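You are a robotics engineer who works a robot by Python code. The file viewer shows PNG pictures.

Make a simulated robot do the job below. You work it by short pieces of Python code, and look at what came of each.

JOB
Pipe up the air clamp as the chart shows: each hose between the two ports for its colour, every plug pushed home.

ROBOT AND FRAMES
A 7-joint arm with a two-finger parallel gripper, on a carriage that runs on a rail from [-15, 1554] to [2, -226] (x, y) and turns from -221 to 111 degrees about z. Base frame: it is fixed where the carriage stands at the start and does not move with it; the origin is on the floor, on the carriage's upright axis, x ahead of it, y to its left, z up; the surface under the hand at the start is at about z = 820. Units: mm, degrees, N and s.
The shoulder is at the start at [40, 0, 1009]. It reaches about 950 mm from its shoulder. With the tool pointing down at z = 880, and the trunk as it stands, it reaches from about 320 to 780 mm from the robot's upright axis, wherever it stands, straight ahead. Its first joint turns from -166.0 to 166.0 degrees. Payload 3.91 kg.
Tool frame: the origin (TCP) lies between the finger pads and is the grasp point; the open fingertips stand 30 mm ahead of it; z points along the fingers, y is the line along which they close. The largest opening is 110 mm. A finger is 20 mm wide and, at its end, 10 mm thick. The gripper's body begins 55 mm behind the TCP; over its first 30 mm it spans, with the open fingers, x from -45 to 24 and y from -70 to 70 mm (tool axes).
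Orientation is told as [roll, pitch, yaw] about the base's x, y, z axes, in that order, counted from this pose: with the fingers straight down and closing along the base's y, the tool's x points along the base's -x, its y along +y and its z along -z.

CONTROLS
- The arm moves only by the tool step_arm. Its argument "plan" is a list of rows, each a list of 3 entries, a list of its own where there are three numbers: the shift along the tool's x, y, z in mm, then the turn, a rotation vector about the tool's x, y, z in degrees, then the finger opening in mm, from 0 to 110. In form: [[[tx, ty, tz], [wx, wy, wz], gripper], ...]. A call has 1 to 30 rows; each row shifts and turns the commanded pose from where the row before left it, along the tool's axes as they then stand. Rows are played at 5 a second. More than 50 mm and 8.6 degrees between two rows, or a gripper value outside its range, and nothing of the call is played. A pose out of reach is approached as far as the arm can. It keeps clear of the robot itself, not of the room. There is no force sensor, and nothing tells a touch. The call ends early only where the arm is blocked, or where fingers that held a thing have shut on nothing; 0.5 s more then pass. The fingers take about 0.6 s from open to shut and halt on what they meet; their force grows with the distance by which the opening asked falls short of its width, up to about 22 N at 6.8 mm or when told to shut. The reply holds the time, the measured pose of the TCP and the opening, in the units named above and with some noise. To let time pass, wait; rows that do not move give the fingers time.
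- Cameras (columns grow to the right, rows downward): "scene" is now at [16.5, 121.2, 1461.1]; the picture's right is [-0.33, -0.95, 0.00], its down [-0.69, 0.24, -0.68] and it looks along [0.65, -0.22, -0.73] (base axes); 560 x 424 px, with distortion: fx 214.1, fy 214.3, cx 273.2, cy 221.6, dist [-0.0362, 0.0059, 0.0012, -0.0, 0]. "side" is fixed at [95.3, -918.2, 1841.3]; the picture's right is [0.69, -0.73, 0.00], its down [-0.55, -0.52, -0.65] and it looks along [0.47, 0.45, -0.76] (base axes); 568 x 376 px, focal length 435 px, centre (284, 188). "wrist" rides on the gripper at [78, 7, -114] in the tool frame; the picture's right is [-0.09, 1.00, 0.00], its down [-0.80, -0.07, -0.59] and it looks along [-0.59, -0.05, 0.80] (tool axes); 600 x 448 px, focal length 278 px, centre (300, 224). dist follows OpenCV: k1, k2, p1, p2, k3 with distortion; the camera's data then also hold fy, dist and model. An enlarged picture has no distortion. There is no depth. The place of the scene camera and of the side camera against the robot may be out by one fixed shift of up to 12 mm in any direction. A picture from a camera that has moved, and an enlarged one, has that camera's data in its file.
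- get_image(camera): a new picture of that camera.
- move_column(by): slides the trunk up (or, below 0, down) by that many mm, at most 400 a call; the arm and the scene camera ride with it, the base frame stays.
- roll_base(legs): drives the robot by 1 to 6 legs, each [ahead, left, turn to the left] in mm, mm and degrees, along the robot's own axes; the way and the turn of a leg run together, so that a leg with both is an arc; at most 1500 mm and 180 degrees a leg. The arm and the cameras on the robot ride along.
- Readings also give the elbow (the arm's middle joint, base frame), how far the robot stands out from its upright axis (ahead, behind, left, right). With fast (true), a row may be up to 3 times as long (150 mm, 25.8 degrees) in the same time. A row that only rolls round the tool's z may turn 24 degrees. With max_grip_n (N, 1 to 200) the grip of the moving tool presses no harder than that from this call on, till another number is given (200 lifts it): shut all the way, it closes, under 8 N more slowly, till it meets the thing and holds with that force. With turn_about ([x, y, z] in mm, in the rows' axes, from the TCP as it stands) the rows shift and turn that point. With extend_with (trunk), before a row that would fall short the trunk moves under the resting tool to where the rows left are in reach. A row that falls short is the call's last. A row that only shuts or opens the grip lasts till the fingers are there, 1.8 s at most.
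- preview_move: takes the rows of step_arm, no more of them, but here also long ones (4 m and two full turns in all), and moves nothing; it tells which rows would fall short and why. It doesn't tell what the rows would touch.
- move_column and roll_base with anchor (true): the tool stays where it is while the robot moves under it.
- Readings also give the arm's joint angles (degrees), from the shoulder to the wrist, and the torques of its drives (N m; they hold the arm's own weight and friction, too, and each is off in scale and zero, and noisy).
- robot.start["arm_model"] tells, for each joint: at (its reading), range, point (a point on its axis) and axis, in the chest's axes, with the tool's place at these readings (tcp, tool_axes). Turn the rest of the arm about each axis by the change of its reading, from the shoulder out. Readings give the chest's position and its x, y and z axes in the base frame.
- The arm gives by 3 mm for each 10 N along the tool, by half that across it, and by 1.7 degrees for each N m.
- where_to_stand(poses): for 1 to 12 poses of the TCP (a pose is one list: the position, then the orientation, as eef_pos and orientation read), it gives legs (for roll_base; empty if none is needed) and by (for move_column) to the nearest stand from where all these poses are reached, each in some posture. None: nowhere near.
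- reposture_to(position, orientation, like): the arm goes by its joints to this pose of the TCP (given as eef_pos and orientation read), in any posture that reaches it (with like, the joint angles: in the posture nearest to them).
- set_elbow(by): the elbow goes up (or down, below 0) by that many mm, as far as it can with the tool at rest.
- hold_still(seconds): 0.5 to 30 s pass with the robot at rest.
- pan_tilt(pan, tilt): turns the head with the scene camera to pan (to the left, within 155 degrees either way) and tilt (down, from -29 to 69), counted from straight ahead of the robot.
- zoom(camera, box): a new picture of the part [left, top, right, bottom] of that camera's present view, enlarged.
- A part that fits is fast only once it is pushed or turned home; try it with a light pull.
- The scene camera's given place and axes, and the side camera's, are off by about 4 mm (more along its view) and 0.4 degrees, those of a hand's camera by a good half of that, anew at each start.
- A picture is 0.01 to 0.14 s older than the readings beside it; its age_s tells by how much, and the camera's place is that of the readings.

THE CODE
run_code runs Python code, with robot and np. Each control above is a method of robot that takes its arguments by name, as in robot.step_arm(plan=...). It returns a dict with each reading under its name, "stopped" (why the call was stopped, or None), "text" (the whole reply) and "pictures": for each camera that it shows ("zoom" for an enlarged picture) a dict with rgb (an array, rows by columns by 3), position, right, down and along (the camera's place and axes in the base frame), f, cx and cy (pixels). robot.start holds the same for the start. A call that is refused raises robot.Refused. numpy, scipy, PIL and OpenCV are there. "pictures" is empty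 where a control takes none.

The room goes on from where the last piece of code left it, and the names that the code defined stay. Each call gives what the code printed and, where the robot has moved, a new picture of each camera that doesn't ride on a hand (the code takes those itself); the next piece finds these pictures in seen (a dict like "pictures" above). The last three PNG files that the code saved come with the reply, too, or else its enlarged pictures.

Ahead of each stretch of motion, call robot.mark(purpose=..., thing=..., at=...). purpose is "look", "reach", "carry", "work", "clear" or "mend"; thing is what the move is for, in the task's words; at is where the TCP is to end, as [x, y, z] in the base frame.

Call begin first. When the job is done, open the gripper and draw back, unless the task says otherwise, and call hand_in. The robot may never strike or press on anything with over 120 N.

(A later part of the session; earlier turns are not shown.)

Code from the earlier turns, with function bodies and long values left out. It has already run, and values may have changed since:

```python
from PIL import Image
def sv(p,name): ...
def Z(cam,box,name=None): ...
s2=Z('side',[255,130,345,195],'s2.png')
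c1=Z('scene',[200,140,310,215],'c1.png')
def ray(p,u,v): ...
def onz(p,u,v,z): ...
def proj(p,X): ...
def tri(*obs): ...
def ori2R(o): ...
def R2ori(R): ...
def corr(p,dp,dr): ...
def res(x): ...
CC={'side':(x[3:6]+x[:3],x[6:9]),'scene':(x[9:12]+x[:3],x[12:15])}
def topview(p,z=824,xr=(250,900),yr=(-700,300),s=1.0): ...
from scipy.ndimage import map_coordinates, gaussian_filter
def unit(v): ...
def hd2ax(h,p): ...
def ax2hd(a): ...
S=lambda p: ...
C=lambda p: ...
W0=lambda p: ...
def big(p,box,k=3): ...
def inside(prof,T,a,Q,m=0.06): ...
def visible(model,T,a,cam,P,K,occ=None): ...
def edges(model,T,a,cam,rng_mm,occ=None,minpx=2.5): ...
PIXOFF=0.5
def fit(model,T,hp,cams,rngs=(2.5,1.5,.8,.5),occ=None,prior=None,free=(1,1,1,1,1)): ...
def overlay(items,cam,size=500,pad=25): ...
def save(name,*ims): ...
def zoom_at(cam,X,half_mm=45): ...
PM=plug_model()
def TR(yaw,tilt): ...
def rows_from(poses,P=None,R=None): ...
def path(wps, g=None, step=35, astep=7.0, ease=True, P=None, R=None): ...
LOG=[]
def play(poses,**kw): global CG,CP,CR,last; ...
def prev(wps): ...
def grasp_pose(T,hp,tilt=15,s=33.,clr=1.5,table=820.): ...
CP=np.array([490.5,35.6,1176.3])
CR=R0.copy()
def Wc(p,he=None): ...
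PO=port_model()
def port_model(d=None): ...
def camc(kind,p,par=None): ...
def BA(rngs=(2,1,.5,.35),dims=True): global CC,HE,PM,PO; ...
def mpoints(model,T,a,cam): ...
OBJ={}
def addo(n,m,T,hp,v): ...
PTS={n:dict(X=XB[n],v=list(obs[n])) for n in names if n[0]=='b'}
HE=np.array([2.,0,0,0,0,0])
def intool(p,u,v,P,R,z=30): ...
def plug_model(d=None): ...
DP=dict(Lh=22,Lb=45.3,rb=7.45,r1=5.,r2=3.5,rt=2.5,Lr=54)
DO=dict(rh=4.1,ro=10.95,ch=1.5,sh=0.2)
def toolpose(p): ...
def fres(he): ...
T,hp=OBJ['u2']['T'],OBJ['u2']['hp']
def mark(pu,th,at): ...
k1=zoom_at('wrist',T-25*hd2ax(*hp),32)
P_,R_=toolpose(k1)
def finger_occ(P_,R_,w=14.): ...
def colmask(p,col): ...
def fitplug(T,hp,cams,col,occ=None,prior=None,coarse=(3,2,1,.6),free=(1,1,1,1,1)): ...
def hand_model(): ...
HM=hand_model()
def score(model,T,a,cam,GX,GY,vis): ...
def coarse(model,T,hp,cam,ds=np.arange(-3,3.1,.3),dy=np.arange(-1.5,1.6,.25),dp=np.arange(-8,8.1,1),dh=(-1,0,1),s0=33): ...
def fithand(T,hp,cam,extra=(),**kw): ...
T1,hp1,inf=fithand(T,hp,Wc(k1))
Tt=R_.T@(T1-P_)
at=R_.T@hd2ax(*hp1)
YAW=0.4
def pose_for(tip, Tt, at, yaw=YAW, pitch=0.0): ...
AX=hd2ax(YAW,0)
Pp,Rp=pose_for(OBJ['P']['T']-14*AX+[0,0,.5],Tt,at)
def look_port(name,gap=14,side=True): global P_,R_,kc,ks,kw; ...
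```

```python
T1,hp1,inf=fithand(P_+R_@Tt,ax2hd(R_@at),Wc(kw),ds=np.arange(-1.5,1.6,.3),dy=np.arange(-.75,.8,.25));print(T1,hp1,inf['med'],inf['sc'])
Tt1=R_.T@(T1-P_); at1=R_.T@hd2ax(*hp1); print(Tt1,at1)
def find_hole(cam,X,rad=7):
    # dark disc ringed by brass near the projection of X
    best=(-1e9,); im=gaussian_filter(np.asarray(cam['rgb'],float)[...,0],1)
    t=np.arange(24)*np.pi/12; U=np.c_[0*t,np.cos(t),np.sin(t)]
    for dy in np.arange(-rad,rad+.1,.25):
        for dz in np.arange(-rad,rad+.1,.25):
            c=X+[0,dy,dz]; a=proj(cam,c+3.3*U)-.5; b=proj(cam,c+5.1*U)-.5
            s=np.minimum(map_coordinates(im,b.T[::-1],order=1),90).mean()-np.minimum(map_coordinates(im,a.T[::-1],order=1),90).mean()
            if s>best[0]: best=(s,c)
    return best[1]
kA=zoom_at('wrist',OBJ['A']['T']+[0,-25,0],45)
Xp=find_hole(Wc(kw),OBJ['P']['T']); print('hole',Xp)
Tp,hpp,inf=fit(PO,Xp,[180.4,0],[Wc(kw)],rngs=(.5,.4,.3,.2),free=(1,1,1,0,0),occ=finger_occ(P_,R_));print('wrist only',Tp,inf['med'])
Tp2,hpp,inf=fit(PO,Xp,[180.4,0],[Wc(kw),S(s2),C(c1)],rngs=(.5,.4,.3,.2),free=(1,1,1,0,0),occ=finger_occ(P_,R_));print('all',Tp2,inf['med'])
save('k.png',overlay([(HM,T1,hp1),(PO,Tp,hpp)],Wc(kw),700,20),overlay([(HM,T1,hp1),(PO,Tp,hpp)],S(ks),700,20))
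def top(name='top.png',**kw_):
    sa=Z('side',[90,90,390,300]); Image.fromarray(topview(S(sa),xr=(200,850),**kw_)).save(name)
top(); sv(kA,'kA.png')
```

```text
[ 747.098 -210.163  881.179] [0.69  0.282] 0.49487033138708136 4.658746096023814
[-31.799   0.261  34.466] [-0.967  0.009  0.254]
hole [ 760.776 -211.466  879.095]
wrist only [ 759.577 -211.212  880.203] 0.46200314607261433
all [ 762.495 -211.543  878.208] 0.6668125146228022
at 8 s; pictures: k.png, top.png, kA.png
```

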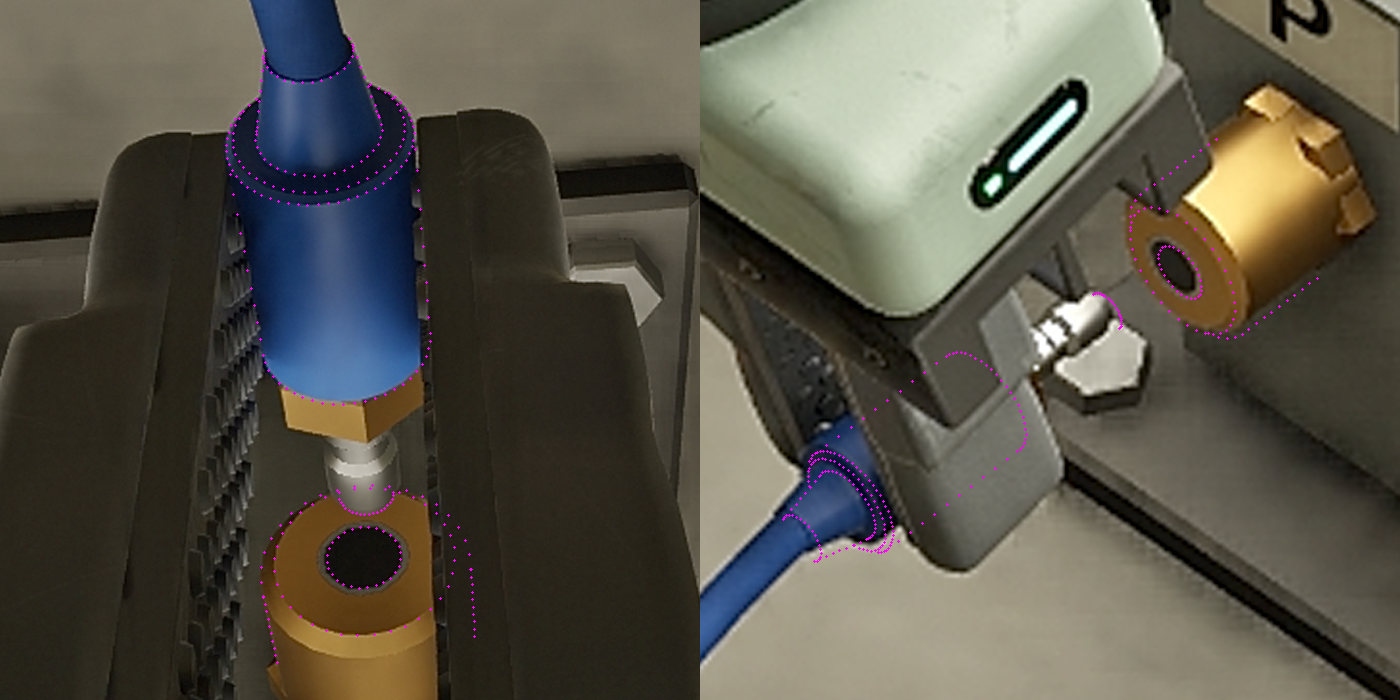

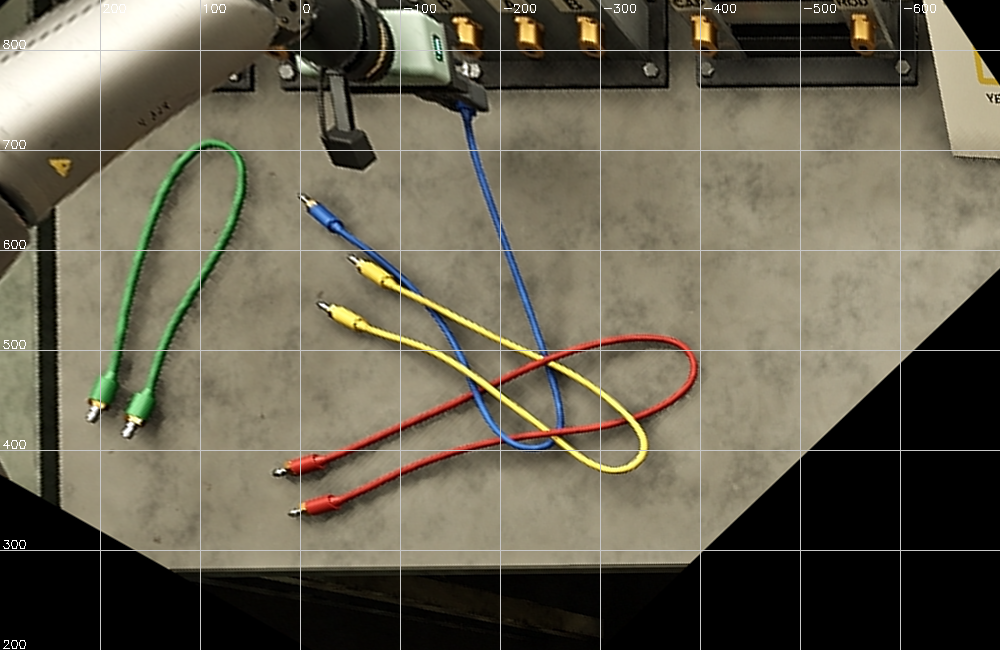

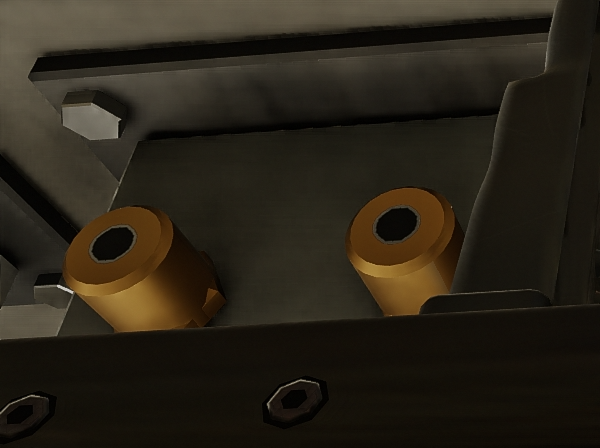

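```python
from scipy.optimize._numdiff import approx_derivative
def assoc(n,k,p,T=None,hp=None,occ=None):
    o=OBJ[n]; M=PM if o['m']=='plug' else PO; c=camc(k,p)
    T=o['T'] if T is None else T; hp=o['hp'] if hp is None else hp; T0=np.array(T)
    T,hp,inf=fit(M,T,hp,[c],rngs=(.5,.3,.25),free=(1,1,1,0,0),prior=lambda T_,a_:(T_-T0)*.5,occ=occ)
    return (k,p,inf['E'][0])
for n,o in OBJ.items(): o['e']=[assoc(n,k,p) for k,p in o['v']]
def add_port(n,k,p,occ=None,rad=5):
    OBJ[n].setdefault('e',[]).append(assoc(n,k,p,find_hole(camc(k,p),OBJ[n]['T'],rad),occ=occ))
addo('B','port',onz(S(s2),267,249,878.4),[180.4,0],[])
add_port('B','s',s2);add_port('B','s',ks);add_port('A','s',ks);add_port('B','w',kA);add_port('A','w',kA);add_port('P','w',kw,finger_occ(P_,R_))
def BA2(stop_sd=(.25,.04),show=True):
    global HE,CC
    on=list(OBJ); pn=list(PTS)
    key=lambda p:tuple(np.round(p['position'],0))
    stops=sorted({key(p) for n in on for k,p,e in OBJ[n]['e'] if k=='w'}); n0=18+6*len(stops)
    z=np.r_[HE,np.r_[CC['side']],np.r_[CC['scene']],np.zeros(6*len(stops)),np.concatenate([np.r_[OBJ[n]['T'],OBJ[n]['hp']] for n in on]),np.concatenate([PTS[n]['X'] for n in pn])]
    def cm(k,p,z):
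        c=camc(k,p,z[:18])
        if k=='w': j=18+6*stops.index(key(p)); c=corr(c,z[j:j+3],z[j+3:j+6])
        return c
    def blocks(z):
        par=z[:18]; O=z[n0:n0+5*len(on)].reshape(-1,5); X=z[n0+5*len(on):].reshape(-1,3); B=[]
        for i,(n,o) in enumerate(zip(on,O)):
            r=[]; a=hd2ax(*o[3:]); M=PM if OBJ[n]['m']=='plug' else PO
            for k,p,e in OBJ[n]['e']:
                c=cm(k,p,z); P=mpoints(M,o[:3],a,c)[0][e['idx']]
                r.append(((proj(c,P)-e['q'])*e['n']).sum(1)*e['w']*.3)
            if OBJ[n]['m']=='port': r.append((o[3:]-[180.4,0])*1)
            B.append((np.concatenate(r),n0+5*i,5))
        for i,n in enumerate(pn):
            B.append((np.concatenate([(proj(cm(k,p,z),X[i])-[u,v])*.3 for k,p,u,v in PTS[n]['v']]),n0+5*len(on)+3*i,3))
        st=z[18:n0].reshape(-1,6)/np.repeat(stop_sd,3)*.3
        r=[fres(par[:6])*.3,par[:3]/2*.3,par[3:6]/.25*.3,(par[6:9]-par[12:15])/4*.3,par[6:9]/8*.3,par[9:12]/.3*.3,par[15:18]/.3*.3,st.ravel()]
        B.append((np.concatenate(r),0,0))
        pz=np.array([o[2] for n,o in zip(on,O) if OBJ[n]['m']=='port'])
        return B,(pz-pz.mean())*2
    B,pz=blocks(z); sp=np.zeros((sum(len(b[0]) for b in B),len(z)),bool); sp[:,:n0]=1; i=0
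    for r,j,m in B: sp[i:i+len(r),j:j+m]=1; i+=len(r)
    f=lambda z:np.concatenate([b[0] for b in blocks(z)[0]]); iz=[n0+5*i+2 for i,n in enumerate(on) if OBJ[n]['m']=='port']
    Jz=np.zeros((len(iz),len(z))); Jz[:,iz]=2*(np.eye(len(iz))-1/len(iz)); npri=len(B[-1][0])+len(iz)
    for scl in(30,3,.5,.3,.3):
        r=np.r_[f(z),Jz@z]; J=np.vstack([approx_derivative(f,z,method='2-point',abs_step=1e-4,sparsity=sp).toarray(),Jz]); dz=np.zeros(len(z))
        for k in range(8):
            w=1/(1+((r+J@dz)/scl)**2); w[-npri:]=1; H=J.T@(J*w[:,None]); dz=-np.linalg.solve(H+1e-6*np.eye(len(z)),J.T@(w*r))
        z=z+dz
    HE=z[:6].copy(); CC={'side':(z[6:9],z[9:12]),'scene':(z[12:15],z[15:18])}
    print('HE',HE,'fing',(fres(HE)/.3).round(1))
    if show: print(CC);print(z[18:n0].reshape(-1,6).round(2))
    for i,(n,b) in enumerate(zip(on,blocks(z)[0])):
        o=z[n0+5*i:n0+5*i+5]; OBJ[n]['T'],OBJ[n]['hp']=o[:3],o[3:]
        if show: print(n,o.round(2),round(np.median(np.abs(b[0]))/.3,2))
    for n,x_ in zip(pn,z[n0+5*len(on):].reshape(-1,3)): PTS[n]['X']=x_
BA2()
```

```text
HE [ 1.291 -1.412 -0.223 -0.059  0.099 -0.24 ] fing [ 3.2 -0.4  3.7 -1.1 -5.5  0.4 -5.3  0.3 -0.9  0.6 -4.   2.2]
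{'side': (array([-11.553,   4.605,   5.804]), array([ 0.132, -0.172,  0.079])), 'scene': (array([-7.366,  0.78 ,  5.939]), array([-0.39 , -0.256,  0.093]))}
[[ 0.25  0.05 -0.02 -0.01 -0.04  0.  ]
 [ 0.06  0.21  0.01  0.01 -0.    0.02]
 [ 0.05  0.24 -0.01  0.01  0.01  0.02]
 [-0.34 -0.5   0.02 -0.03  0.03 -0.01]]
IN [756.12 100.81 881.05 180.47  -0.02] 0.21
TEST [757.22 -27.07 881.06 180.35  -0.07] 0.23
OUT [757.71 -90.99 881.08 180.44  -0.45] 0.25
P [ 758.93 -210.84  880.99  180.26   -0.02] 0.28
A [ 759.35 -268.79  881.    180.44   -0.32] 0.23
CAP [ 760.86 -433.49  881.01  180.36   -0.05] 0.18
ROD [ 762.13 -583.13  881.02  180.53   -0.07] 0.21
u2 [715.2    3.65 828.56  50.69  -0.17] 0.2
u1 [684.25  28.84 828.57  50.71  -0.13] 0.25
y1 [544.34  12.5  828.43  76.91   0.11] 0.25
y2 [582.95   3.34 828.4   76.87   0.38] 0.31
g1 [424.71 200.21 831.87 161.57   4.34] 0.23
g2 [407.33 158.96 837.86 168.18  12.34] 0.27
r1 [363.29  11.44 829.8  122.34   2.41] 0.27
r2 [328.64 -10.06 829.41 123.87   1.92] 0.3
B [ 759.96 -326.65  881.    180.39   -0.1 ] 0.24
at 8 s; pictures: none, as the robot has not moved
```

```python
def measure(name,wide=False,pic=True):
    global Tt,at,T1,hp1,Tp
    kw_=dict(ds=np.arange(-3,3.1,.3),dp=np.arange(-8,8.1,1)) if wide else dict(ds=np.arange(-1.5,1.6,.3),dy=np.arange(-.75,.8,.25),dp=np.arange(-5,5.1,1))
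    T1,hp1,inf=fithand(P_+R_@Tt,ax2hd(R_@at),Wc(kw),**kw_)
    Tt=R_.T@(T1-P_); at=R_.T@hd2ax(*hp1); print('tip',T1,hp1,round(inf['med'],2),round(inf['sc'],2),'in tool',Tt,at)
    X0=OBJ[name]['T']; Xp=find_hole(Wc(kw),X0,4)
    Tw,hpp,inf=fit(PO,Xp,[180.4,0],[Wc(kw)],rngs=(.5,.4,.3,.2),free=(1,1,1,0,0),occ=finger_occ(P_,R_))
    v=unit(X0-Wc(kw)['position'])
    Tp,hpp,inf=fit(PO,Xp,[180.4,0],[Wc(kw)],rngs=(.5,.4,.3,.2),free=(1,1,1,0,0),occ=finger_occ(P_,R_),prior=lambda T_,a_:np.repeat((T_-X0)@v*.5,60))
    print('port',Tp,'wrist only',Tw,'map',X0,'port-tip',Tp-T1)
    if pic: save('k.png',overlay([(HM,T1,hp1),(PO,Tp,hpp)],Wc(kw),640,20),overlay([(HM,T1,hp1),(PO,Tp,hpp)],S(ks),640,20))
measure('P',wide=True)
```

```text
tip [ 745.873 -209.945  882.366] [0.481 0.102] 0.5 4.68 in tool [-30.924   0.48   33.002] [-0.966  0.006  0.257]
port [ 758.872 -211.12   880.965] wrist only [ 758.152 -211.029  881.488] map [ 758.933 -210.844  880.991] port-tip [12.999 -1.175 -1.401]
at 8 s; pictures: k.png
```

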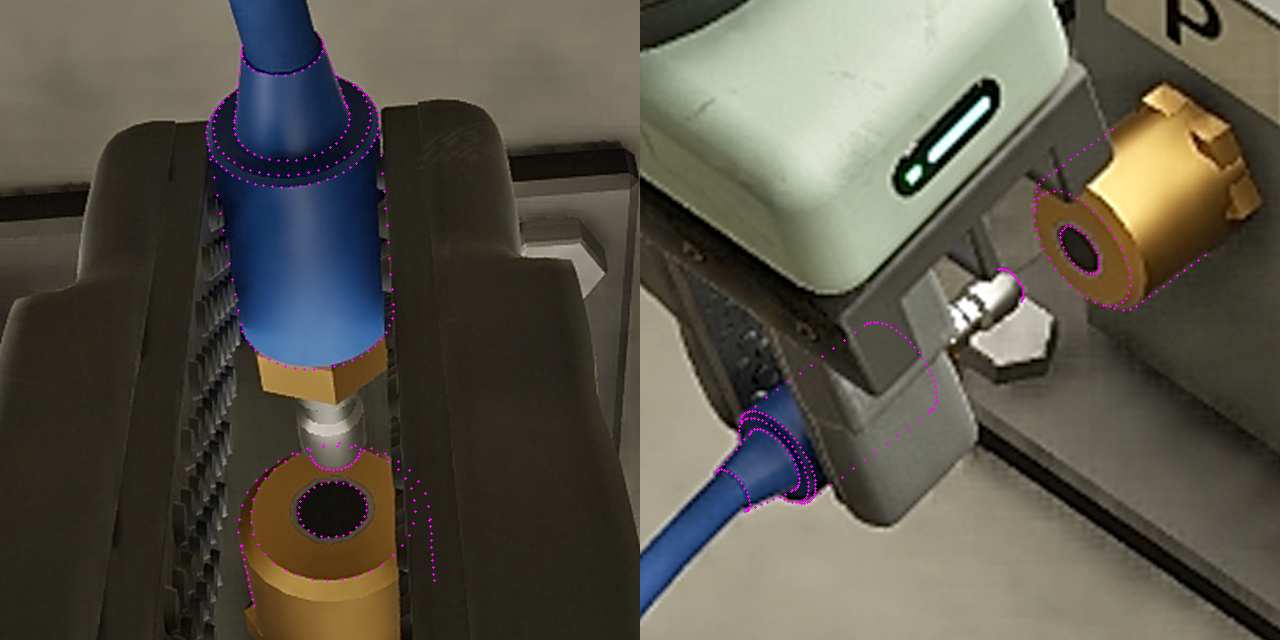

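```python
def now():
    p=robot.get_image(camera='wrist')['pictures']['wrist']; return toolpose(p)
def tipnow():
    P,R=now(); t=P+R@Tt; print('tool-cmd',P-CP,R2ori(R)-R2ori(CR),' port-tip',Tp-t); return Tp-t
d=Tp-T1
mark('work','blue hose plug into valve port P',CP+d+16*AX)
play(path([(CP+d-3*AX,CR)],step=6))
d=tipnow()
```

```text
t 8.5 cmd [ 717.7 -210.5  902.6] err [0.5 1.  1. ] [-0.1  -0.06 -0.1 ] grip 13.6 stopped None tq [-2.08, -25.27, 1.35, -8.01, 0.13, -0.52, -0.22]
tool-cmd [-1.025  1.049  1.986] [-0.081 -0.054  0.195]  port-tip [ 3.736 -2.341  0.222]
at 9 s; pictures: scene, side
```

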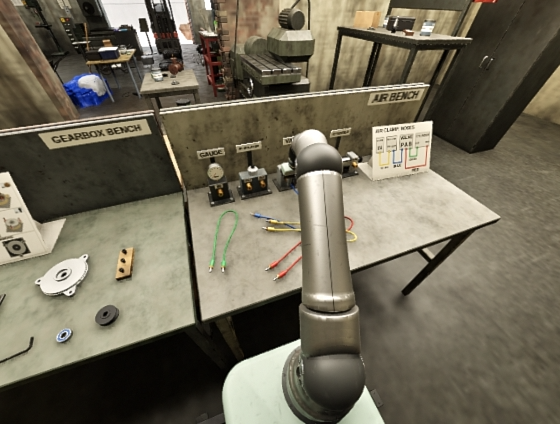

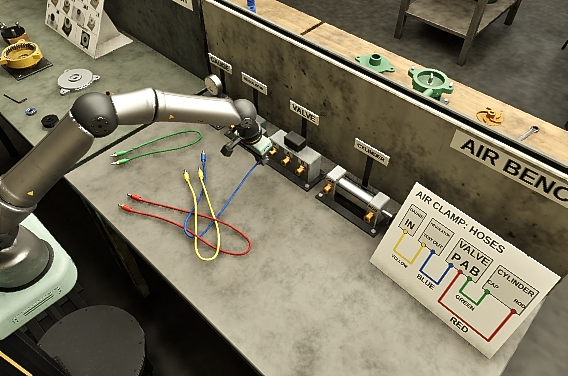

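```python
look_port('P',gap=4); measure('P')
for a,b,r in LOG: print(r['joint angles'],r['chest position'])
```

```text
tool-cmd [-1.106  1.048  1.908] [-0.082 -0.066  0.195]
tip [ 755.022 -208.833  880.719] [0.592 0.17 ] 0.43 4.77 in tool [-30.898   0.427  32.947] [-0.966  0.004  0.258]
port [ 759.003 -209.618  881.008] wrist only [ 757.259 -209.384  882.297] map [ 758.933 -210.844  880.991] port-tip [ 3.982 -0.784  0.289]
[15.0, 43.4, 11.8, 79.1, 6.1, 50.0, -61.3] [0.4, -0.5, 1010.2]
[13.4, 48.8, 11.6, 78.4, 5.6, 45.2, -60.7] [0.5, -0.5, 1010.1]
[16.3, 48.8, -4.6, 68.0, 10.9, 49.5, -25.1] [0.3, -0.6, 1010.2]
[16.2, 50.6, -4.6, 64.9, 10.8, 50.7, -24.7] [0.5, -0.5, 1010.1]
at 9 s; pictures: k.png
```

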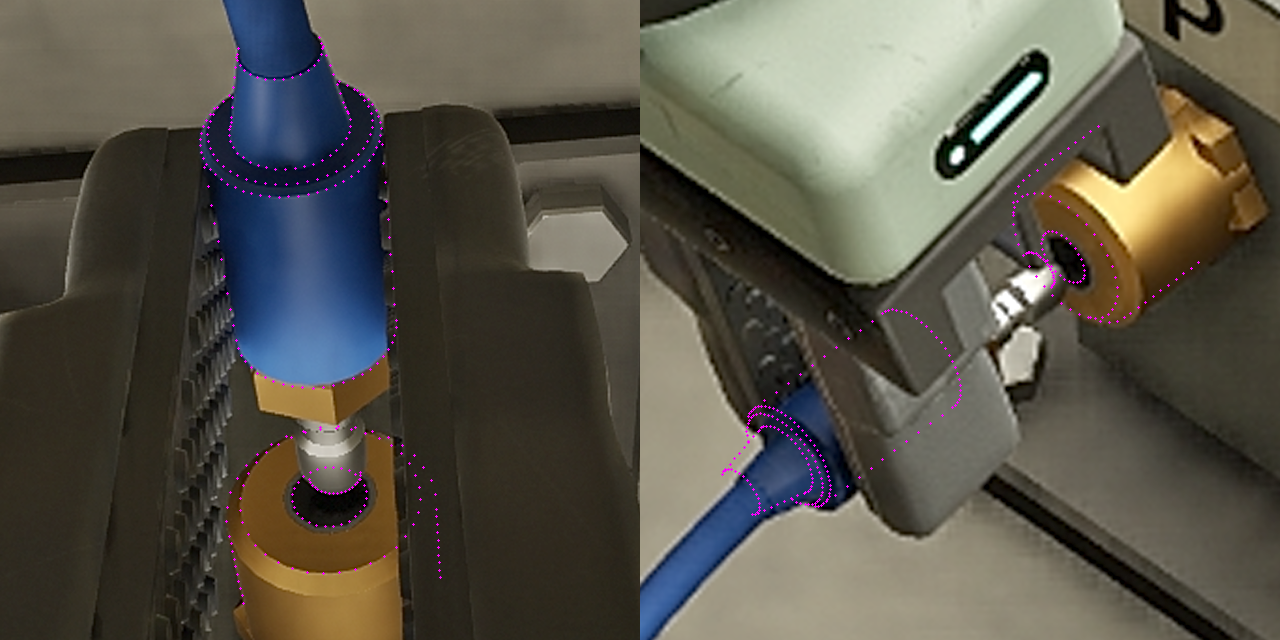

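```python
d=Tp-T1; lat=d-(d@AX)*AX; P0=CP.copy(); home=P0+d+16*AX
play([(P0+lat+2*AX,CR,0),(P0+lat+6*AX,CR,0),(P0+lat+10*AX,CR,0),(P0+lat+14*AX,CR,0)])
def measure_in(name,pic=True):
    global Tt2,at2,T1,hp1,Tp
    look_port(name,gap=4)
    T1,hp1,inf=fithand(P_+R_@Tt,ax2hd(R_@at),Wc(kw),ds=np.arange(-3,3.1,.25),dy=np.arange(-.5,.6,.25),dp=np.arange(-5,5.1,1),dh=(0,))
    Tt2=R_.T@(T1-P_); at2=R_.T@hd2ax(*hp1); print('tip',T1,hp1,round(inf['med'],2),round(inf['sc'],2),'slip in tool',Tt2-Tt)
    X0=OBJ[name]['T']; c=Wc(kw); v=unit(X0-c['position']); fo=finger_occ(P_,R_); a1=hd2ax(*hp1)
    occ=lambda Q:fo(Q)|inside(HM[0],T1,a1,Q,-.8)
    M=(PO[0],PO[1],PO[2][1:])
    sc,Xp,_=coarse(M,X0,[180.4,0],c,ds=np.arange(-3,3.1,.2),dy=np.arange(-3,3.1,.2),dp=(0,),dh=(0,),s0=0)
    Tp,hpp,inf=fit(M,Xp,[180.4,0],[c],rngs=(.4,.3,.2),free=(1,1,1,0,0),occ=occ,prior=lambda T_,a_:np.repeat((T_-X0)@v*.5,60))
    print('port',Tp,'tip-port',T1-Tp)
    if pic: save('k.png',overlay([(HM,T1,hp1),(M,Tp,hpp)],c,560,20),overlay([(PO,X0,hpp)],S(ks),560,70),overlay([(PO,X0,hpp)],C(kc),560,70))
measure_in('P')
```

```text
t 9.9 cmd [ 731.7 -211.2  902.9] err [-2.   1.   1.2] [-0.1   0.04  0.2 ] grip 13.6 stopped None tq [-1.41, -24.46, 1.76, -9.54, 0.38, -1.37, -0.26]
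tool-cmd [-3.298 -1.344  1.183] [-0.133  0.176  0.14 ]
tip [ 766.363 -211.999  879.955] [ 0.524 -0.701] 0.45 4.65 slip in tool [0.403 0.01  0.064]
port [ 757.828 -212.168  879.727] tip-port [8.535 0.169 0.229]
at 10 s; pictures: scene, side, k.png
```

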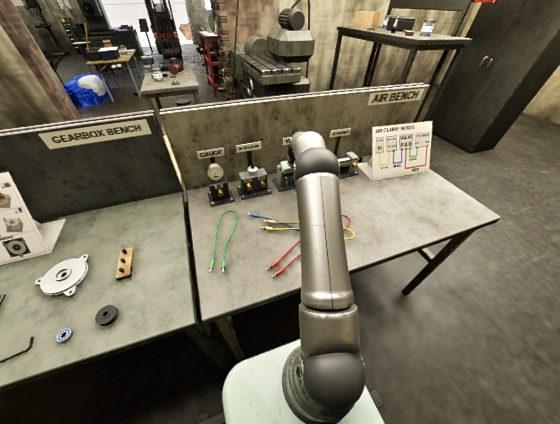

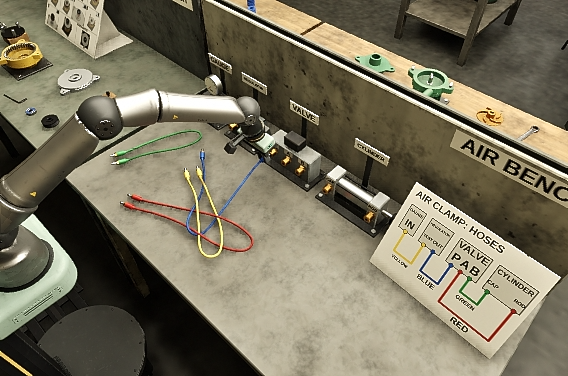

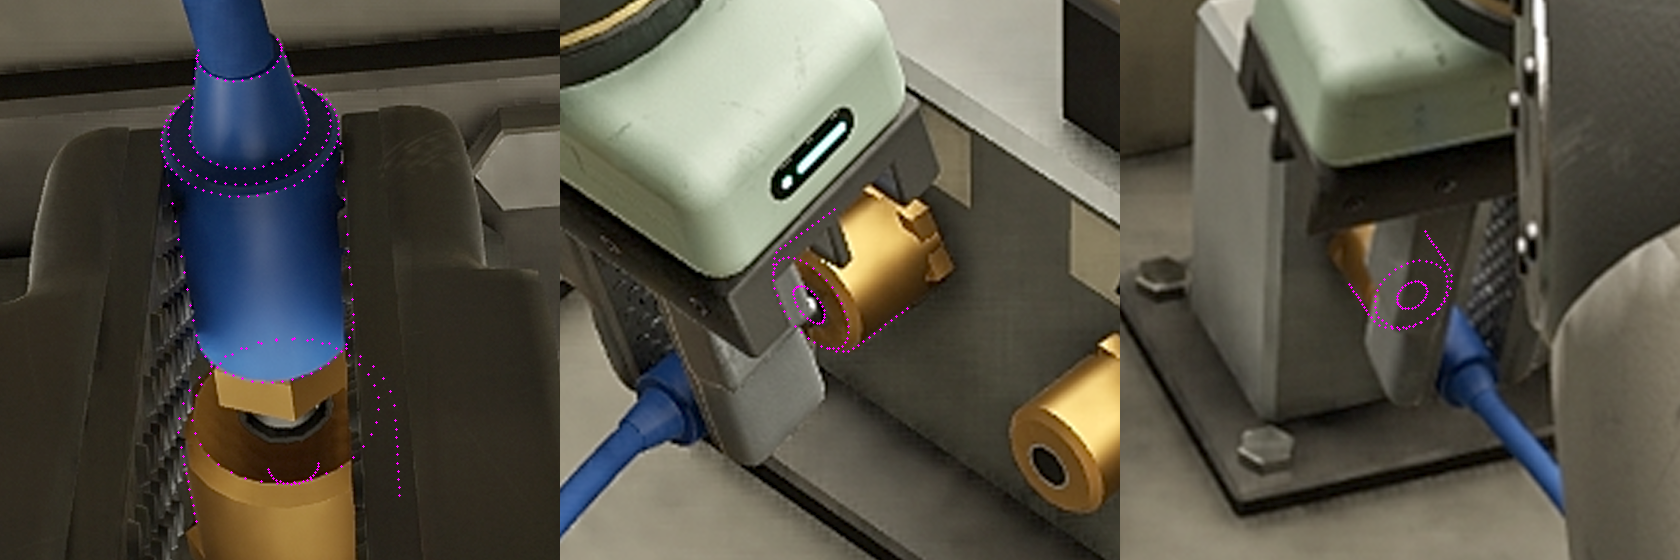

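```python
P0=CP.copy()
play([(P0+k*AX,CR,0) for k in(4,7.5,10.5)])
measure_in('P')
```

```text
t 11.3 cmd [ 742.2 -211.1  902.9] err [-6.3 -0.2  1.8] [0.09 0.64 0.25] grip 13.6 stopped None tq [-2.61, -25.3, 2.07, -13.27, 0.7, -3.95, -0.1]
tool-cmd [-6.563  0.143  3.068] [0.095 0.609 0.256]
tip [ 773.58  -210.266  879.114] [ 0.624 -3.583] 0.53 4.22 slip in tool [ 0.848 -0.029  2.471]
port [ 759.848 -212.454  882.113] tip-port [13.732  2.188 -2.998]
at 11 s; pictures: scene, side, k.png
```

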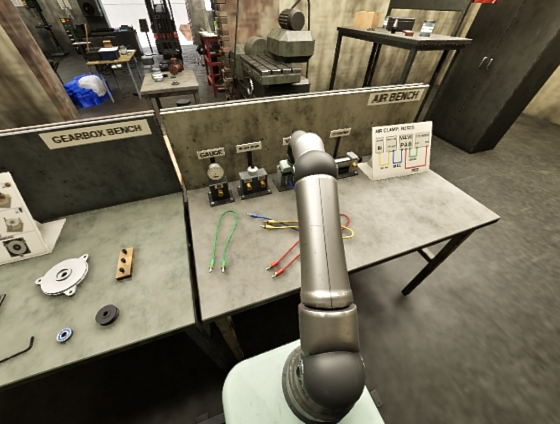

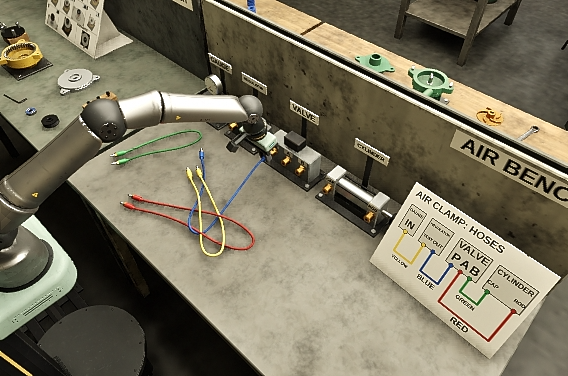

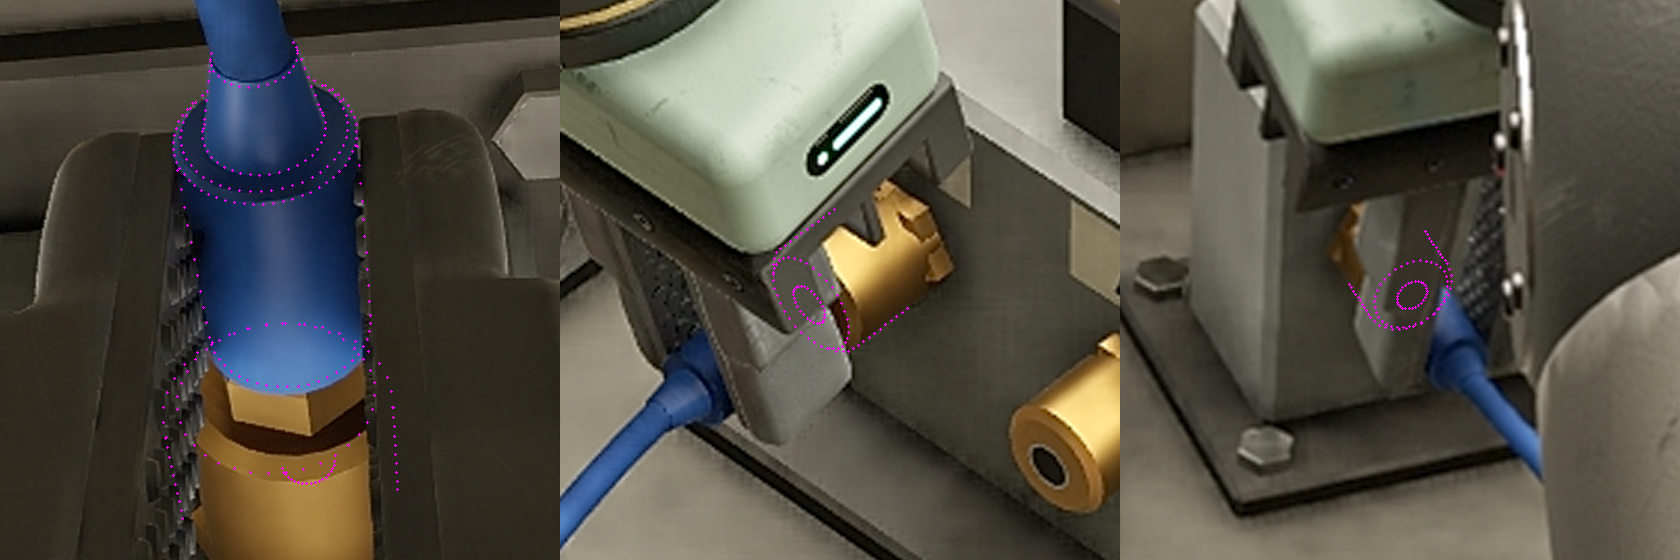

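```python
HM2=(HM[0],HM[1],HM[2][1:])
def joint_model(d):
    D=DP; ro,ch=DO['ro'],DO['ch']
    prof=[(d-20,ro),(d-ch,ro),(d-.02,ro-ch),(d-.01,3.4)]+[(max(s,d+i*.001),r) for i,(s,r) in enumerate(HM[0][2:])]
    return prof,[],[(d,ro-ch,70,'all'),(d-ch,ro,70,'all')]
def depth(name,pic=True,sideview=True):
    global T1,hp1,kw,P_,R_,ks,dep
    X=OBJ[name]['T']; kw=zoom_at('wrist',X-14*AX+[0,0,3],26); P_,R_=toolpose(kw); c=Wc(kw)
    T0=P_+R_@Tt; h0=ax2hd(R_@at)
    sc,Tc,hc=coarse(HM2,T0,h0,c,ds=np.arange(-4,2.1,.2),dy=np.arange(-.5,.6,.25),dp=np.arange(-5,5.1,1),dh=(0,))
    a0=hd2ax(*hc); v=unit(Tc-33*a0-c['position'])
    T1,hp1,inf=fit(HM2,Tc,hc,[c],rngs=(.3,.25,.2),prior=lambda T_,a_:np.repeat(((T_-33*a_)-(Tc-33*a0))@v*.3,10))
    a1=hd2ax(*hp1); im=np.sqrt(np.asarray(c['rgb'],float)+8)*16; GX=gaussian_filter(im,(1.5,1.5,0),order=(0,1,0)); GY=gaussian_filter(im,(1.5,1.5,0),order=(1,0,0))
    res_=[]; fo=finger_occ(P_,R_)
    for d in np.arange(5,18,.1):
        M=joint_model(d); P,TG,K=mpoints(M,T1,a1,c); vis=visible(M,T1,a1,c,P,K,fo)
        res_.append((score(M,T1,a1,c,GX*.4,GY*.4,vis),d))
    dep=max(res_)[1]
    print('depth %.1f'%dep,'plug',hp1,'slip',(R_.T@(T1-33*a1-P_)-(Tt-33*at)).round(2),'tool-cmd',(P_-CP).round(1),'fit',round(inf['med'],2))
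    if pic:
        ks=zoom_at('side',X-20*AX,40)
        save('k.png',overlay([(HM2,T1,hp1),(joint_model(dep),T1,hp1)],c,640,30),overlay([(PO,X,[180.4,0])],S(ks),640,70))
    return dep
depth('P')
```

```text
depth 15.6 plug [ 0.565 -0.864] slip [0.12 0.   0.06] tool-cmd [-6.6  0.1  3.1] fit 0.49
at 11 s; pictures: k.png
```

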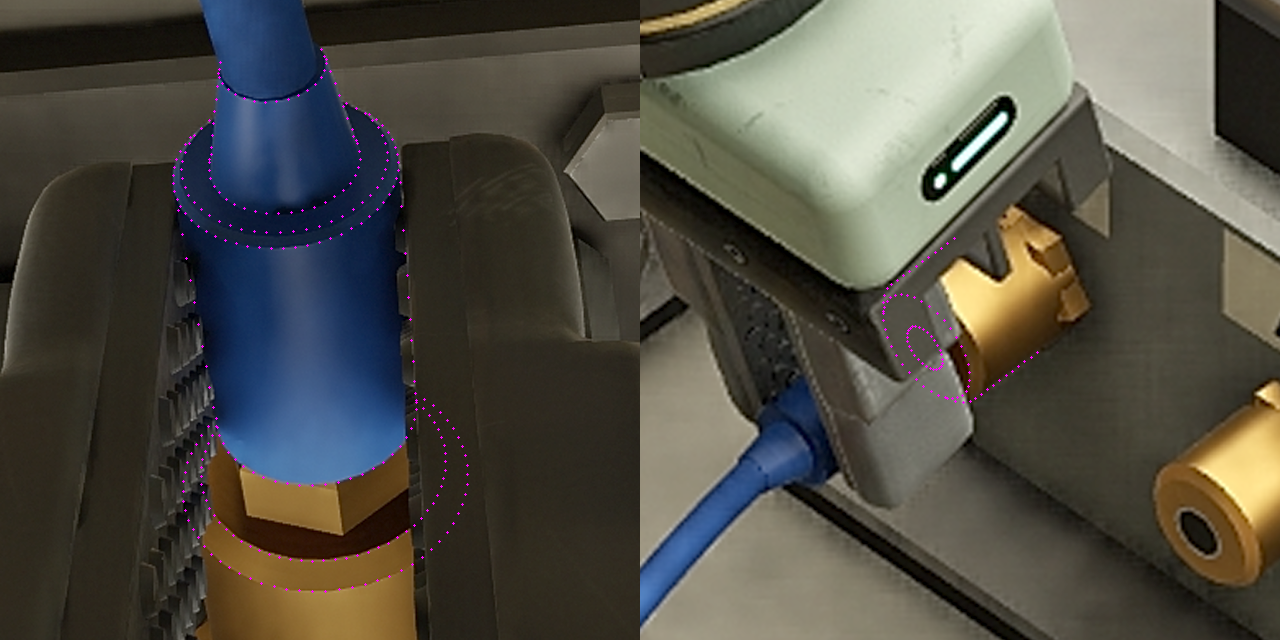

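```python
P0=CP.copy(); mark('work','light pull on blue hose plug in port P',P0-7*AX)
play([(P0-k*AX,CR,0) for k in(4,7)])
depth('P')
```

```text
t 12.0 cmd [ 735.2 -211.2  902.9] err [0.3 0.1 1.3] [-0.09 -0.36  0.2 ] grip 13.6 stopped None tq [-0.29, -24.27, 0.82, -6.53, -0.18, 0.38, -0.25]
depth 15.3 plug [ 0.439 -0.021] slip [ 0.19 -0.02 -0.05] tool-cmd [-0.1  1.1  2.1] fit 0.49
at 12 s; pictures: scene, side, k.png
```

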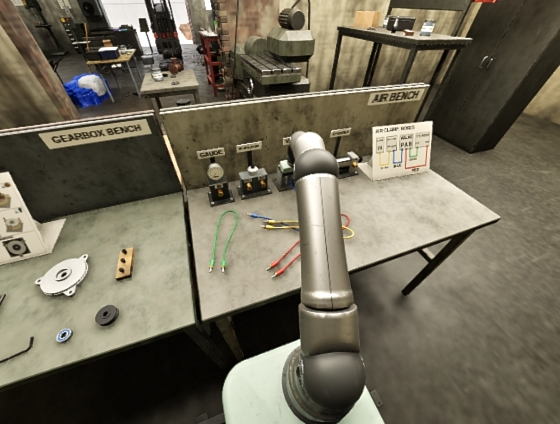

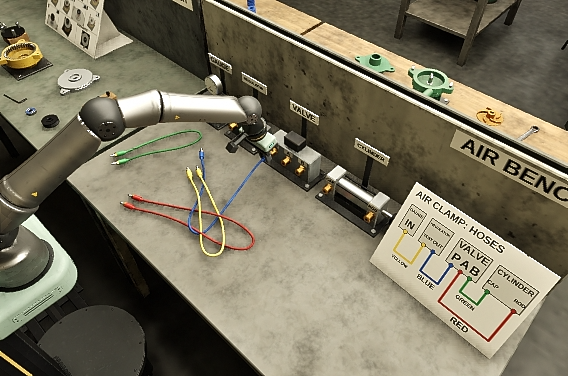

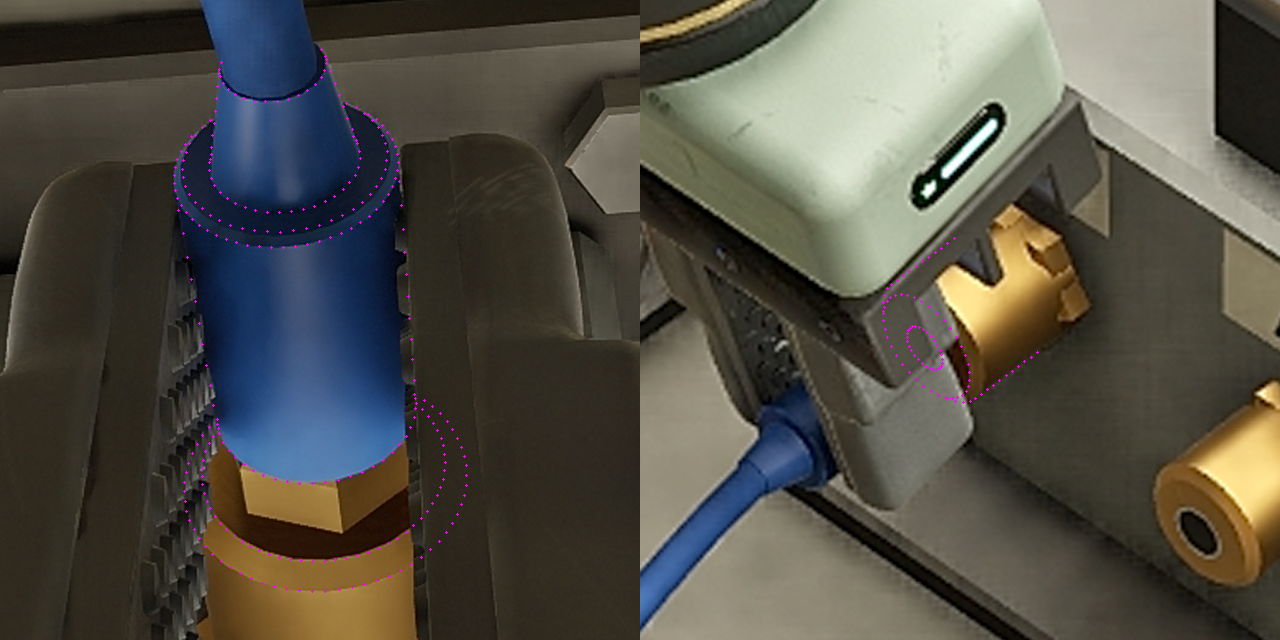

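```python
play([(CP-2*AX,CR,0)])
depth('P',pic=False)
```

```text
t 12.4 cmd [ 733.2 -211.2  902.9] err [3.  0.1 2.1] [-0.09 -0.46  0.1 ] grip 13.6 stopped None tq [-0.41, -23.93, 0.32, -5.76, -0.3, 0.85, -0.28]
depth 15.2 plug [0.495 0.091] slip [ 0.21 -0.01 -0.06] tool-cmd [ 2.  0. -0.] fit 0.49
at 12 s; pictures: scene, side, 098_zoom.png
```

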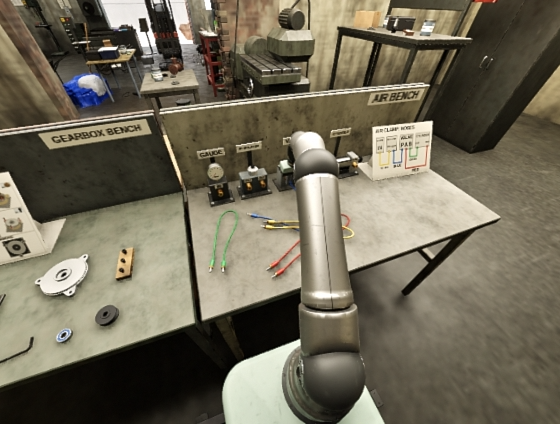

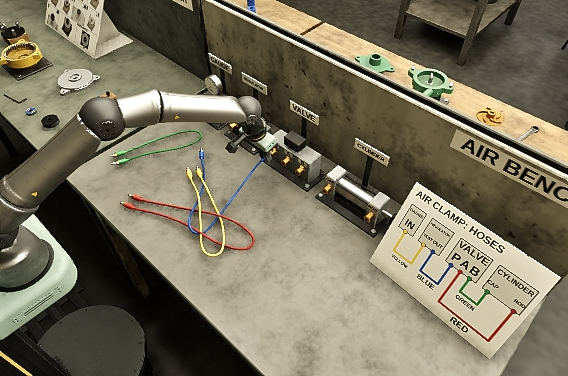

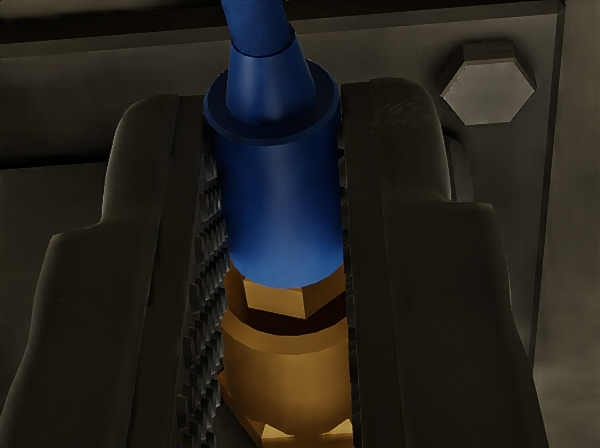

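```python
def locate(guess,h,col,cams=('side','scene'),rng=10,name=None,pitch=0):
    G=np.r_[guess,828.] if len(guess)==2 else np.array(guess,float); a=hd2ax(h,pitch); raw=[(c[0] if c!='scene' else 'c',zoom_at(c,G-27*a,50)) for c in cams]; cs=[camc(k,p) for k,p in raw]
    # coarse: the coloured body against its surround
    ms=[(colmask(c,col)['rgb'][...,0]-60)/120 for c in cs]; best=(-9,)
    M0=(PM[0],PM[1][:1],PM[2][1:3])
    for dh in range(-20,21,5):
        a_=hd2ax(h+dh,pitch); T_=G-33*a+33*a_; pre=[]
        for c in cs:
            v=unit(T_-c['position']); ey=unit(np.cross(v,a_))
            I=[T_-s*a_+k*ey for s in(26,30,34,38,42) for k in(-5.5,0,5.5)]+[T_-s*a_ for s in(52,58)]
            O=[T_-s*a_+k*ey for s in(26,30,34,38,42) for k in(-10,10)]+[T_-s*a_+k*ey for s in(4,9) for k in(-3,0,3)]
            pre.append((np.array(I),np.array(O)))
        for dx in np.arange(-rng,rng+.1,1.5):
            for dy in np.arange(-rng,rng+.1,1.5):
                d=np.array([dx,dy,0]); s=sum(map_coordinates(m,proj(c,I+d).T[::-1],order=1).mean()-map_coordinates(m,proj(c,O+d).T[::-1],order=1).mean() for m,c,(I,O) in zip(ms,cs,pre))
                if s>best[0]: best=(s,T_+d,[h+dh,pitch])
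    T,hp,inf=fitplug(best[1],best[2],cs,col,coarse=(2,1,.6))
    print(name,T,hp,round(inf['med'],2),round(best[0],2))
    return T,hp,[overlay([(PM,T,hp)],c,330,25) for c in cs]
Tu,hu,i1=locate([655,2],51,'blue',name='u1')
Ty2,hy2,i2=locate([593,-47],57,'yellow',name='y2')
Ty1,hy1,i3=locate([546,-17],60,'yellow',name='y1')
Image.fromarray(np.hstack([np.vstack(i) for i in(i1,i2,i3)])).save('l.png'); top()
```

```text
u1 [658.76   14.608 828.632] [51.689 -0.244] 0.25 2.0
y2 [597.253 -35.623 824.509] [63.998 -6.787] 0.51 1.51
y1 [556.509 -16.16  823.897] [56.946 -5.494] 0.21 0.01
at 12 s; pictures: l.png, top.png
```

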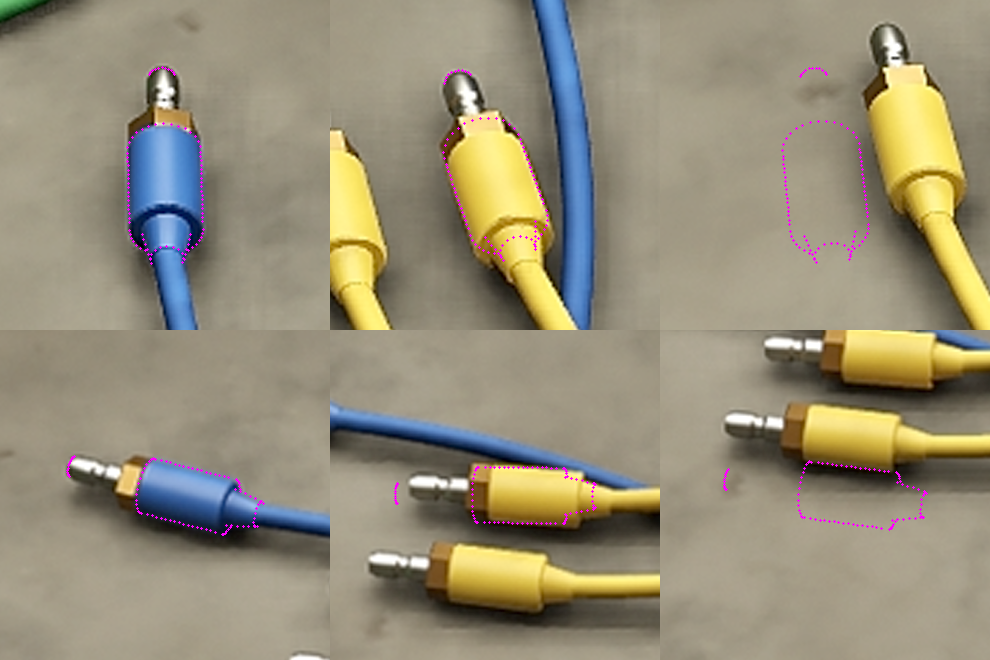

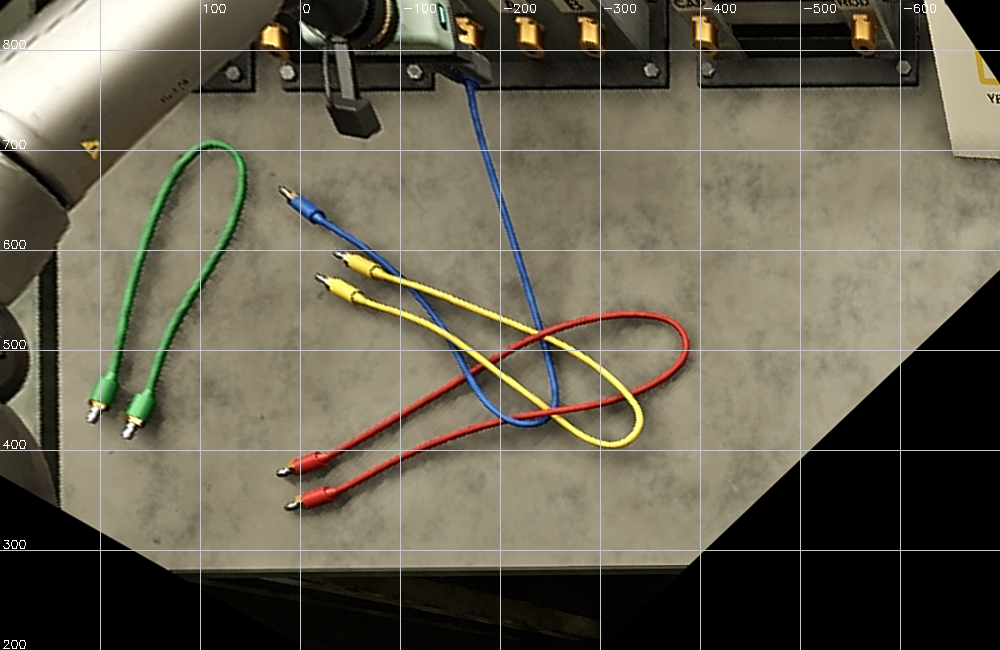

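```python
def release(thing,ease=2.5,up=45,g=32):
    P0=CP+ease*AX; Pu=P0-up*CR[:,2]; mark('clear',thing,Pu)
    play([(P0,CR,0),(P0,CR,g),(P0-up*.35*CR[:,2],CR,g),(Pu,CR,g)])
release('blue hose plug in valve port P',up=28)
Pg,Rg=grasp_pose(Tu,hu,table=820.7,clr=2,s=33.5)
mark('reach','second blue hose plug',Pg)
play(path([([675,-120,940],TR(28,15)),(Pg-50*Rg[:,2],Rg)],step=38))
def hover_fit(T,hp,col,pic=True):
    global kw,P_,R_
    kw=zoom_at('wrist',T-27*hd2ax(*hp),42); P_,R_=toolpose(kw); c=Wc(kw)
    T0,h0,inf=fit((PM[0],PM[1],PM[2][1:3]),T,hp,[colmask(c,col)],rngs=(5,3,2,1),free=(1,1,0,1,0))
    T1,hp1,inf=fithand(T0,h0,c,ds=np.arange(-4,4.1,.3),dy=np.arange(-.75,.8,.25),dp=np.arange(-6,6.1,1.5))
    print('plug',T1,hp1,'moved',T1-T,round(inf['med'],2),round(inf['sc'],2),'tool-cmd',P_-CP)
    if pic: save('k.png',overlay([(HM,T1,hp1)],c,448,70),np.asarray(robot.get_image(camera='wrist')['pictures']['wrist']['rgb']).astype(np.uint8))
    return T1,hp1
T,hp=hover_fit(Tu,hu,'blue')
sv(zoom_at('side',OBJ['P']['T']-10*AX,30),'ks.png')
```

```text
t 13.9 cmd [ 728.5 -211.2  929.9] err [-1.3  0.1  0. ] [ 0.1  -0.06  0.15] grip 31.4 stopped None tq [-1.79, -24.9, 1.19, -8.6, 0.04, -0.26, -0.22]
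t 16.2 cmd [625.7 -27.2 902.6] err [ 0.1 -0.6  0.9] [-0.12 -0.15  0.06] grip 31.4 stopped None tq [-1.04, -19.87, 3.52, -7.46, 0.29, -0.2, -0.24]
plug [659.864  15.773 828.944] [51.589  0.013] moved [1.104 1.166 0.311] 0.26 4.79 tool-cmd [1.157 0.663 1.244]
at 16 s; pictures: scene, side, k.png, ks.png
```

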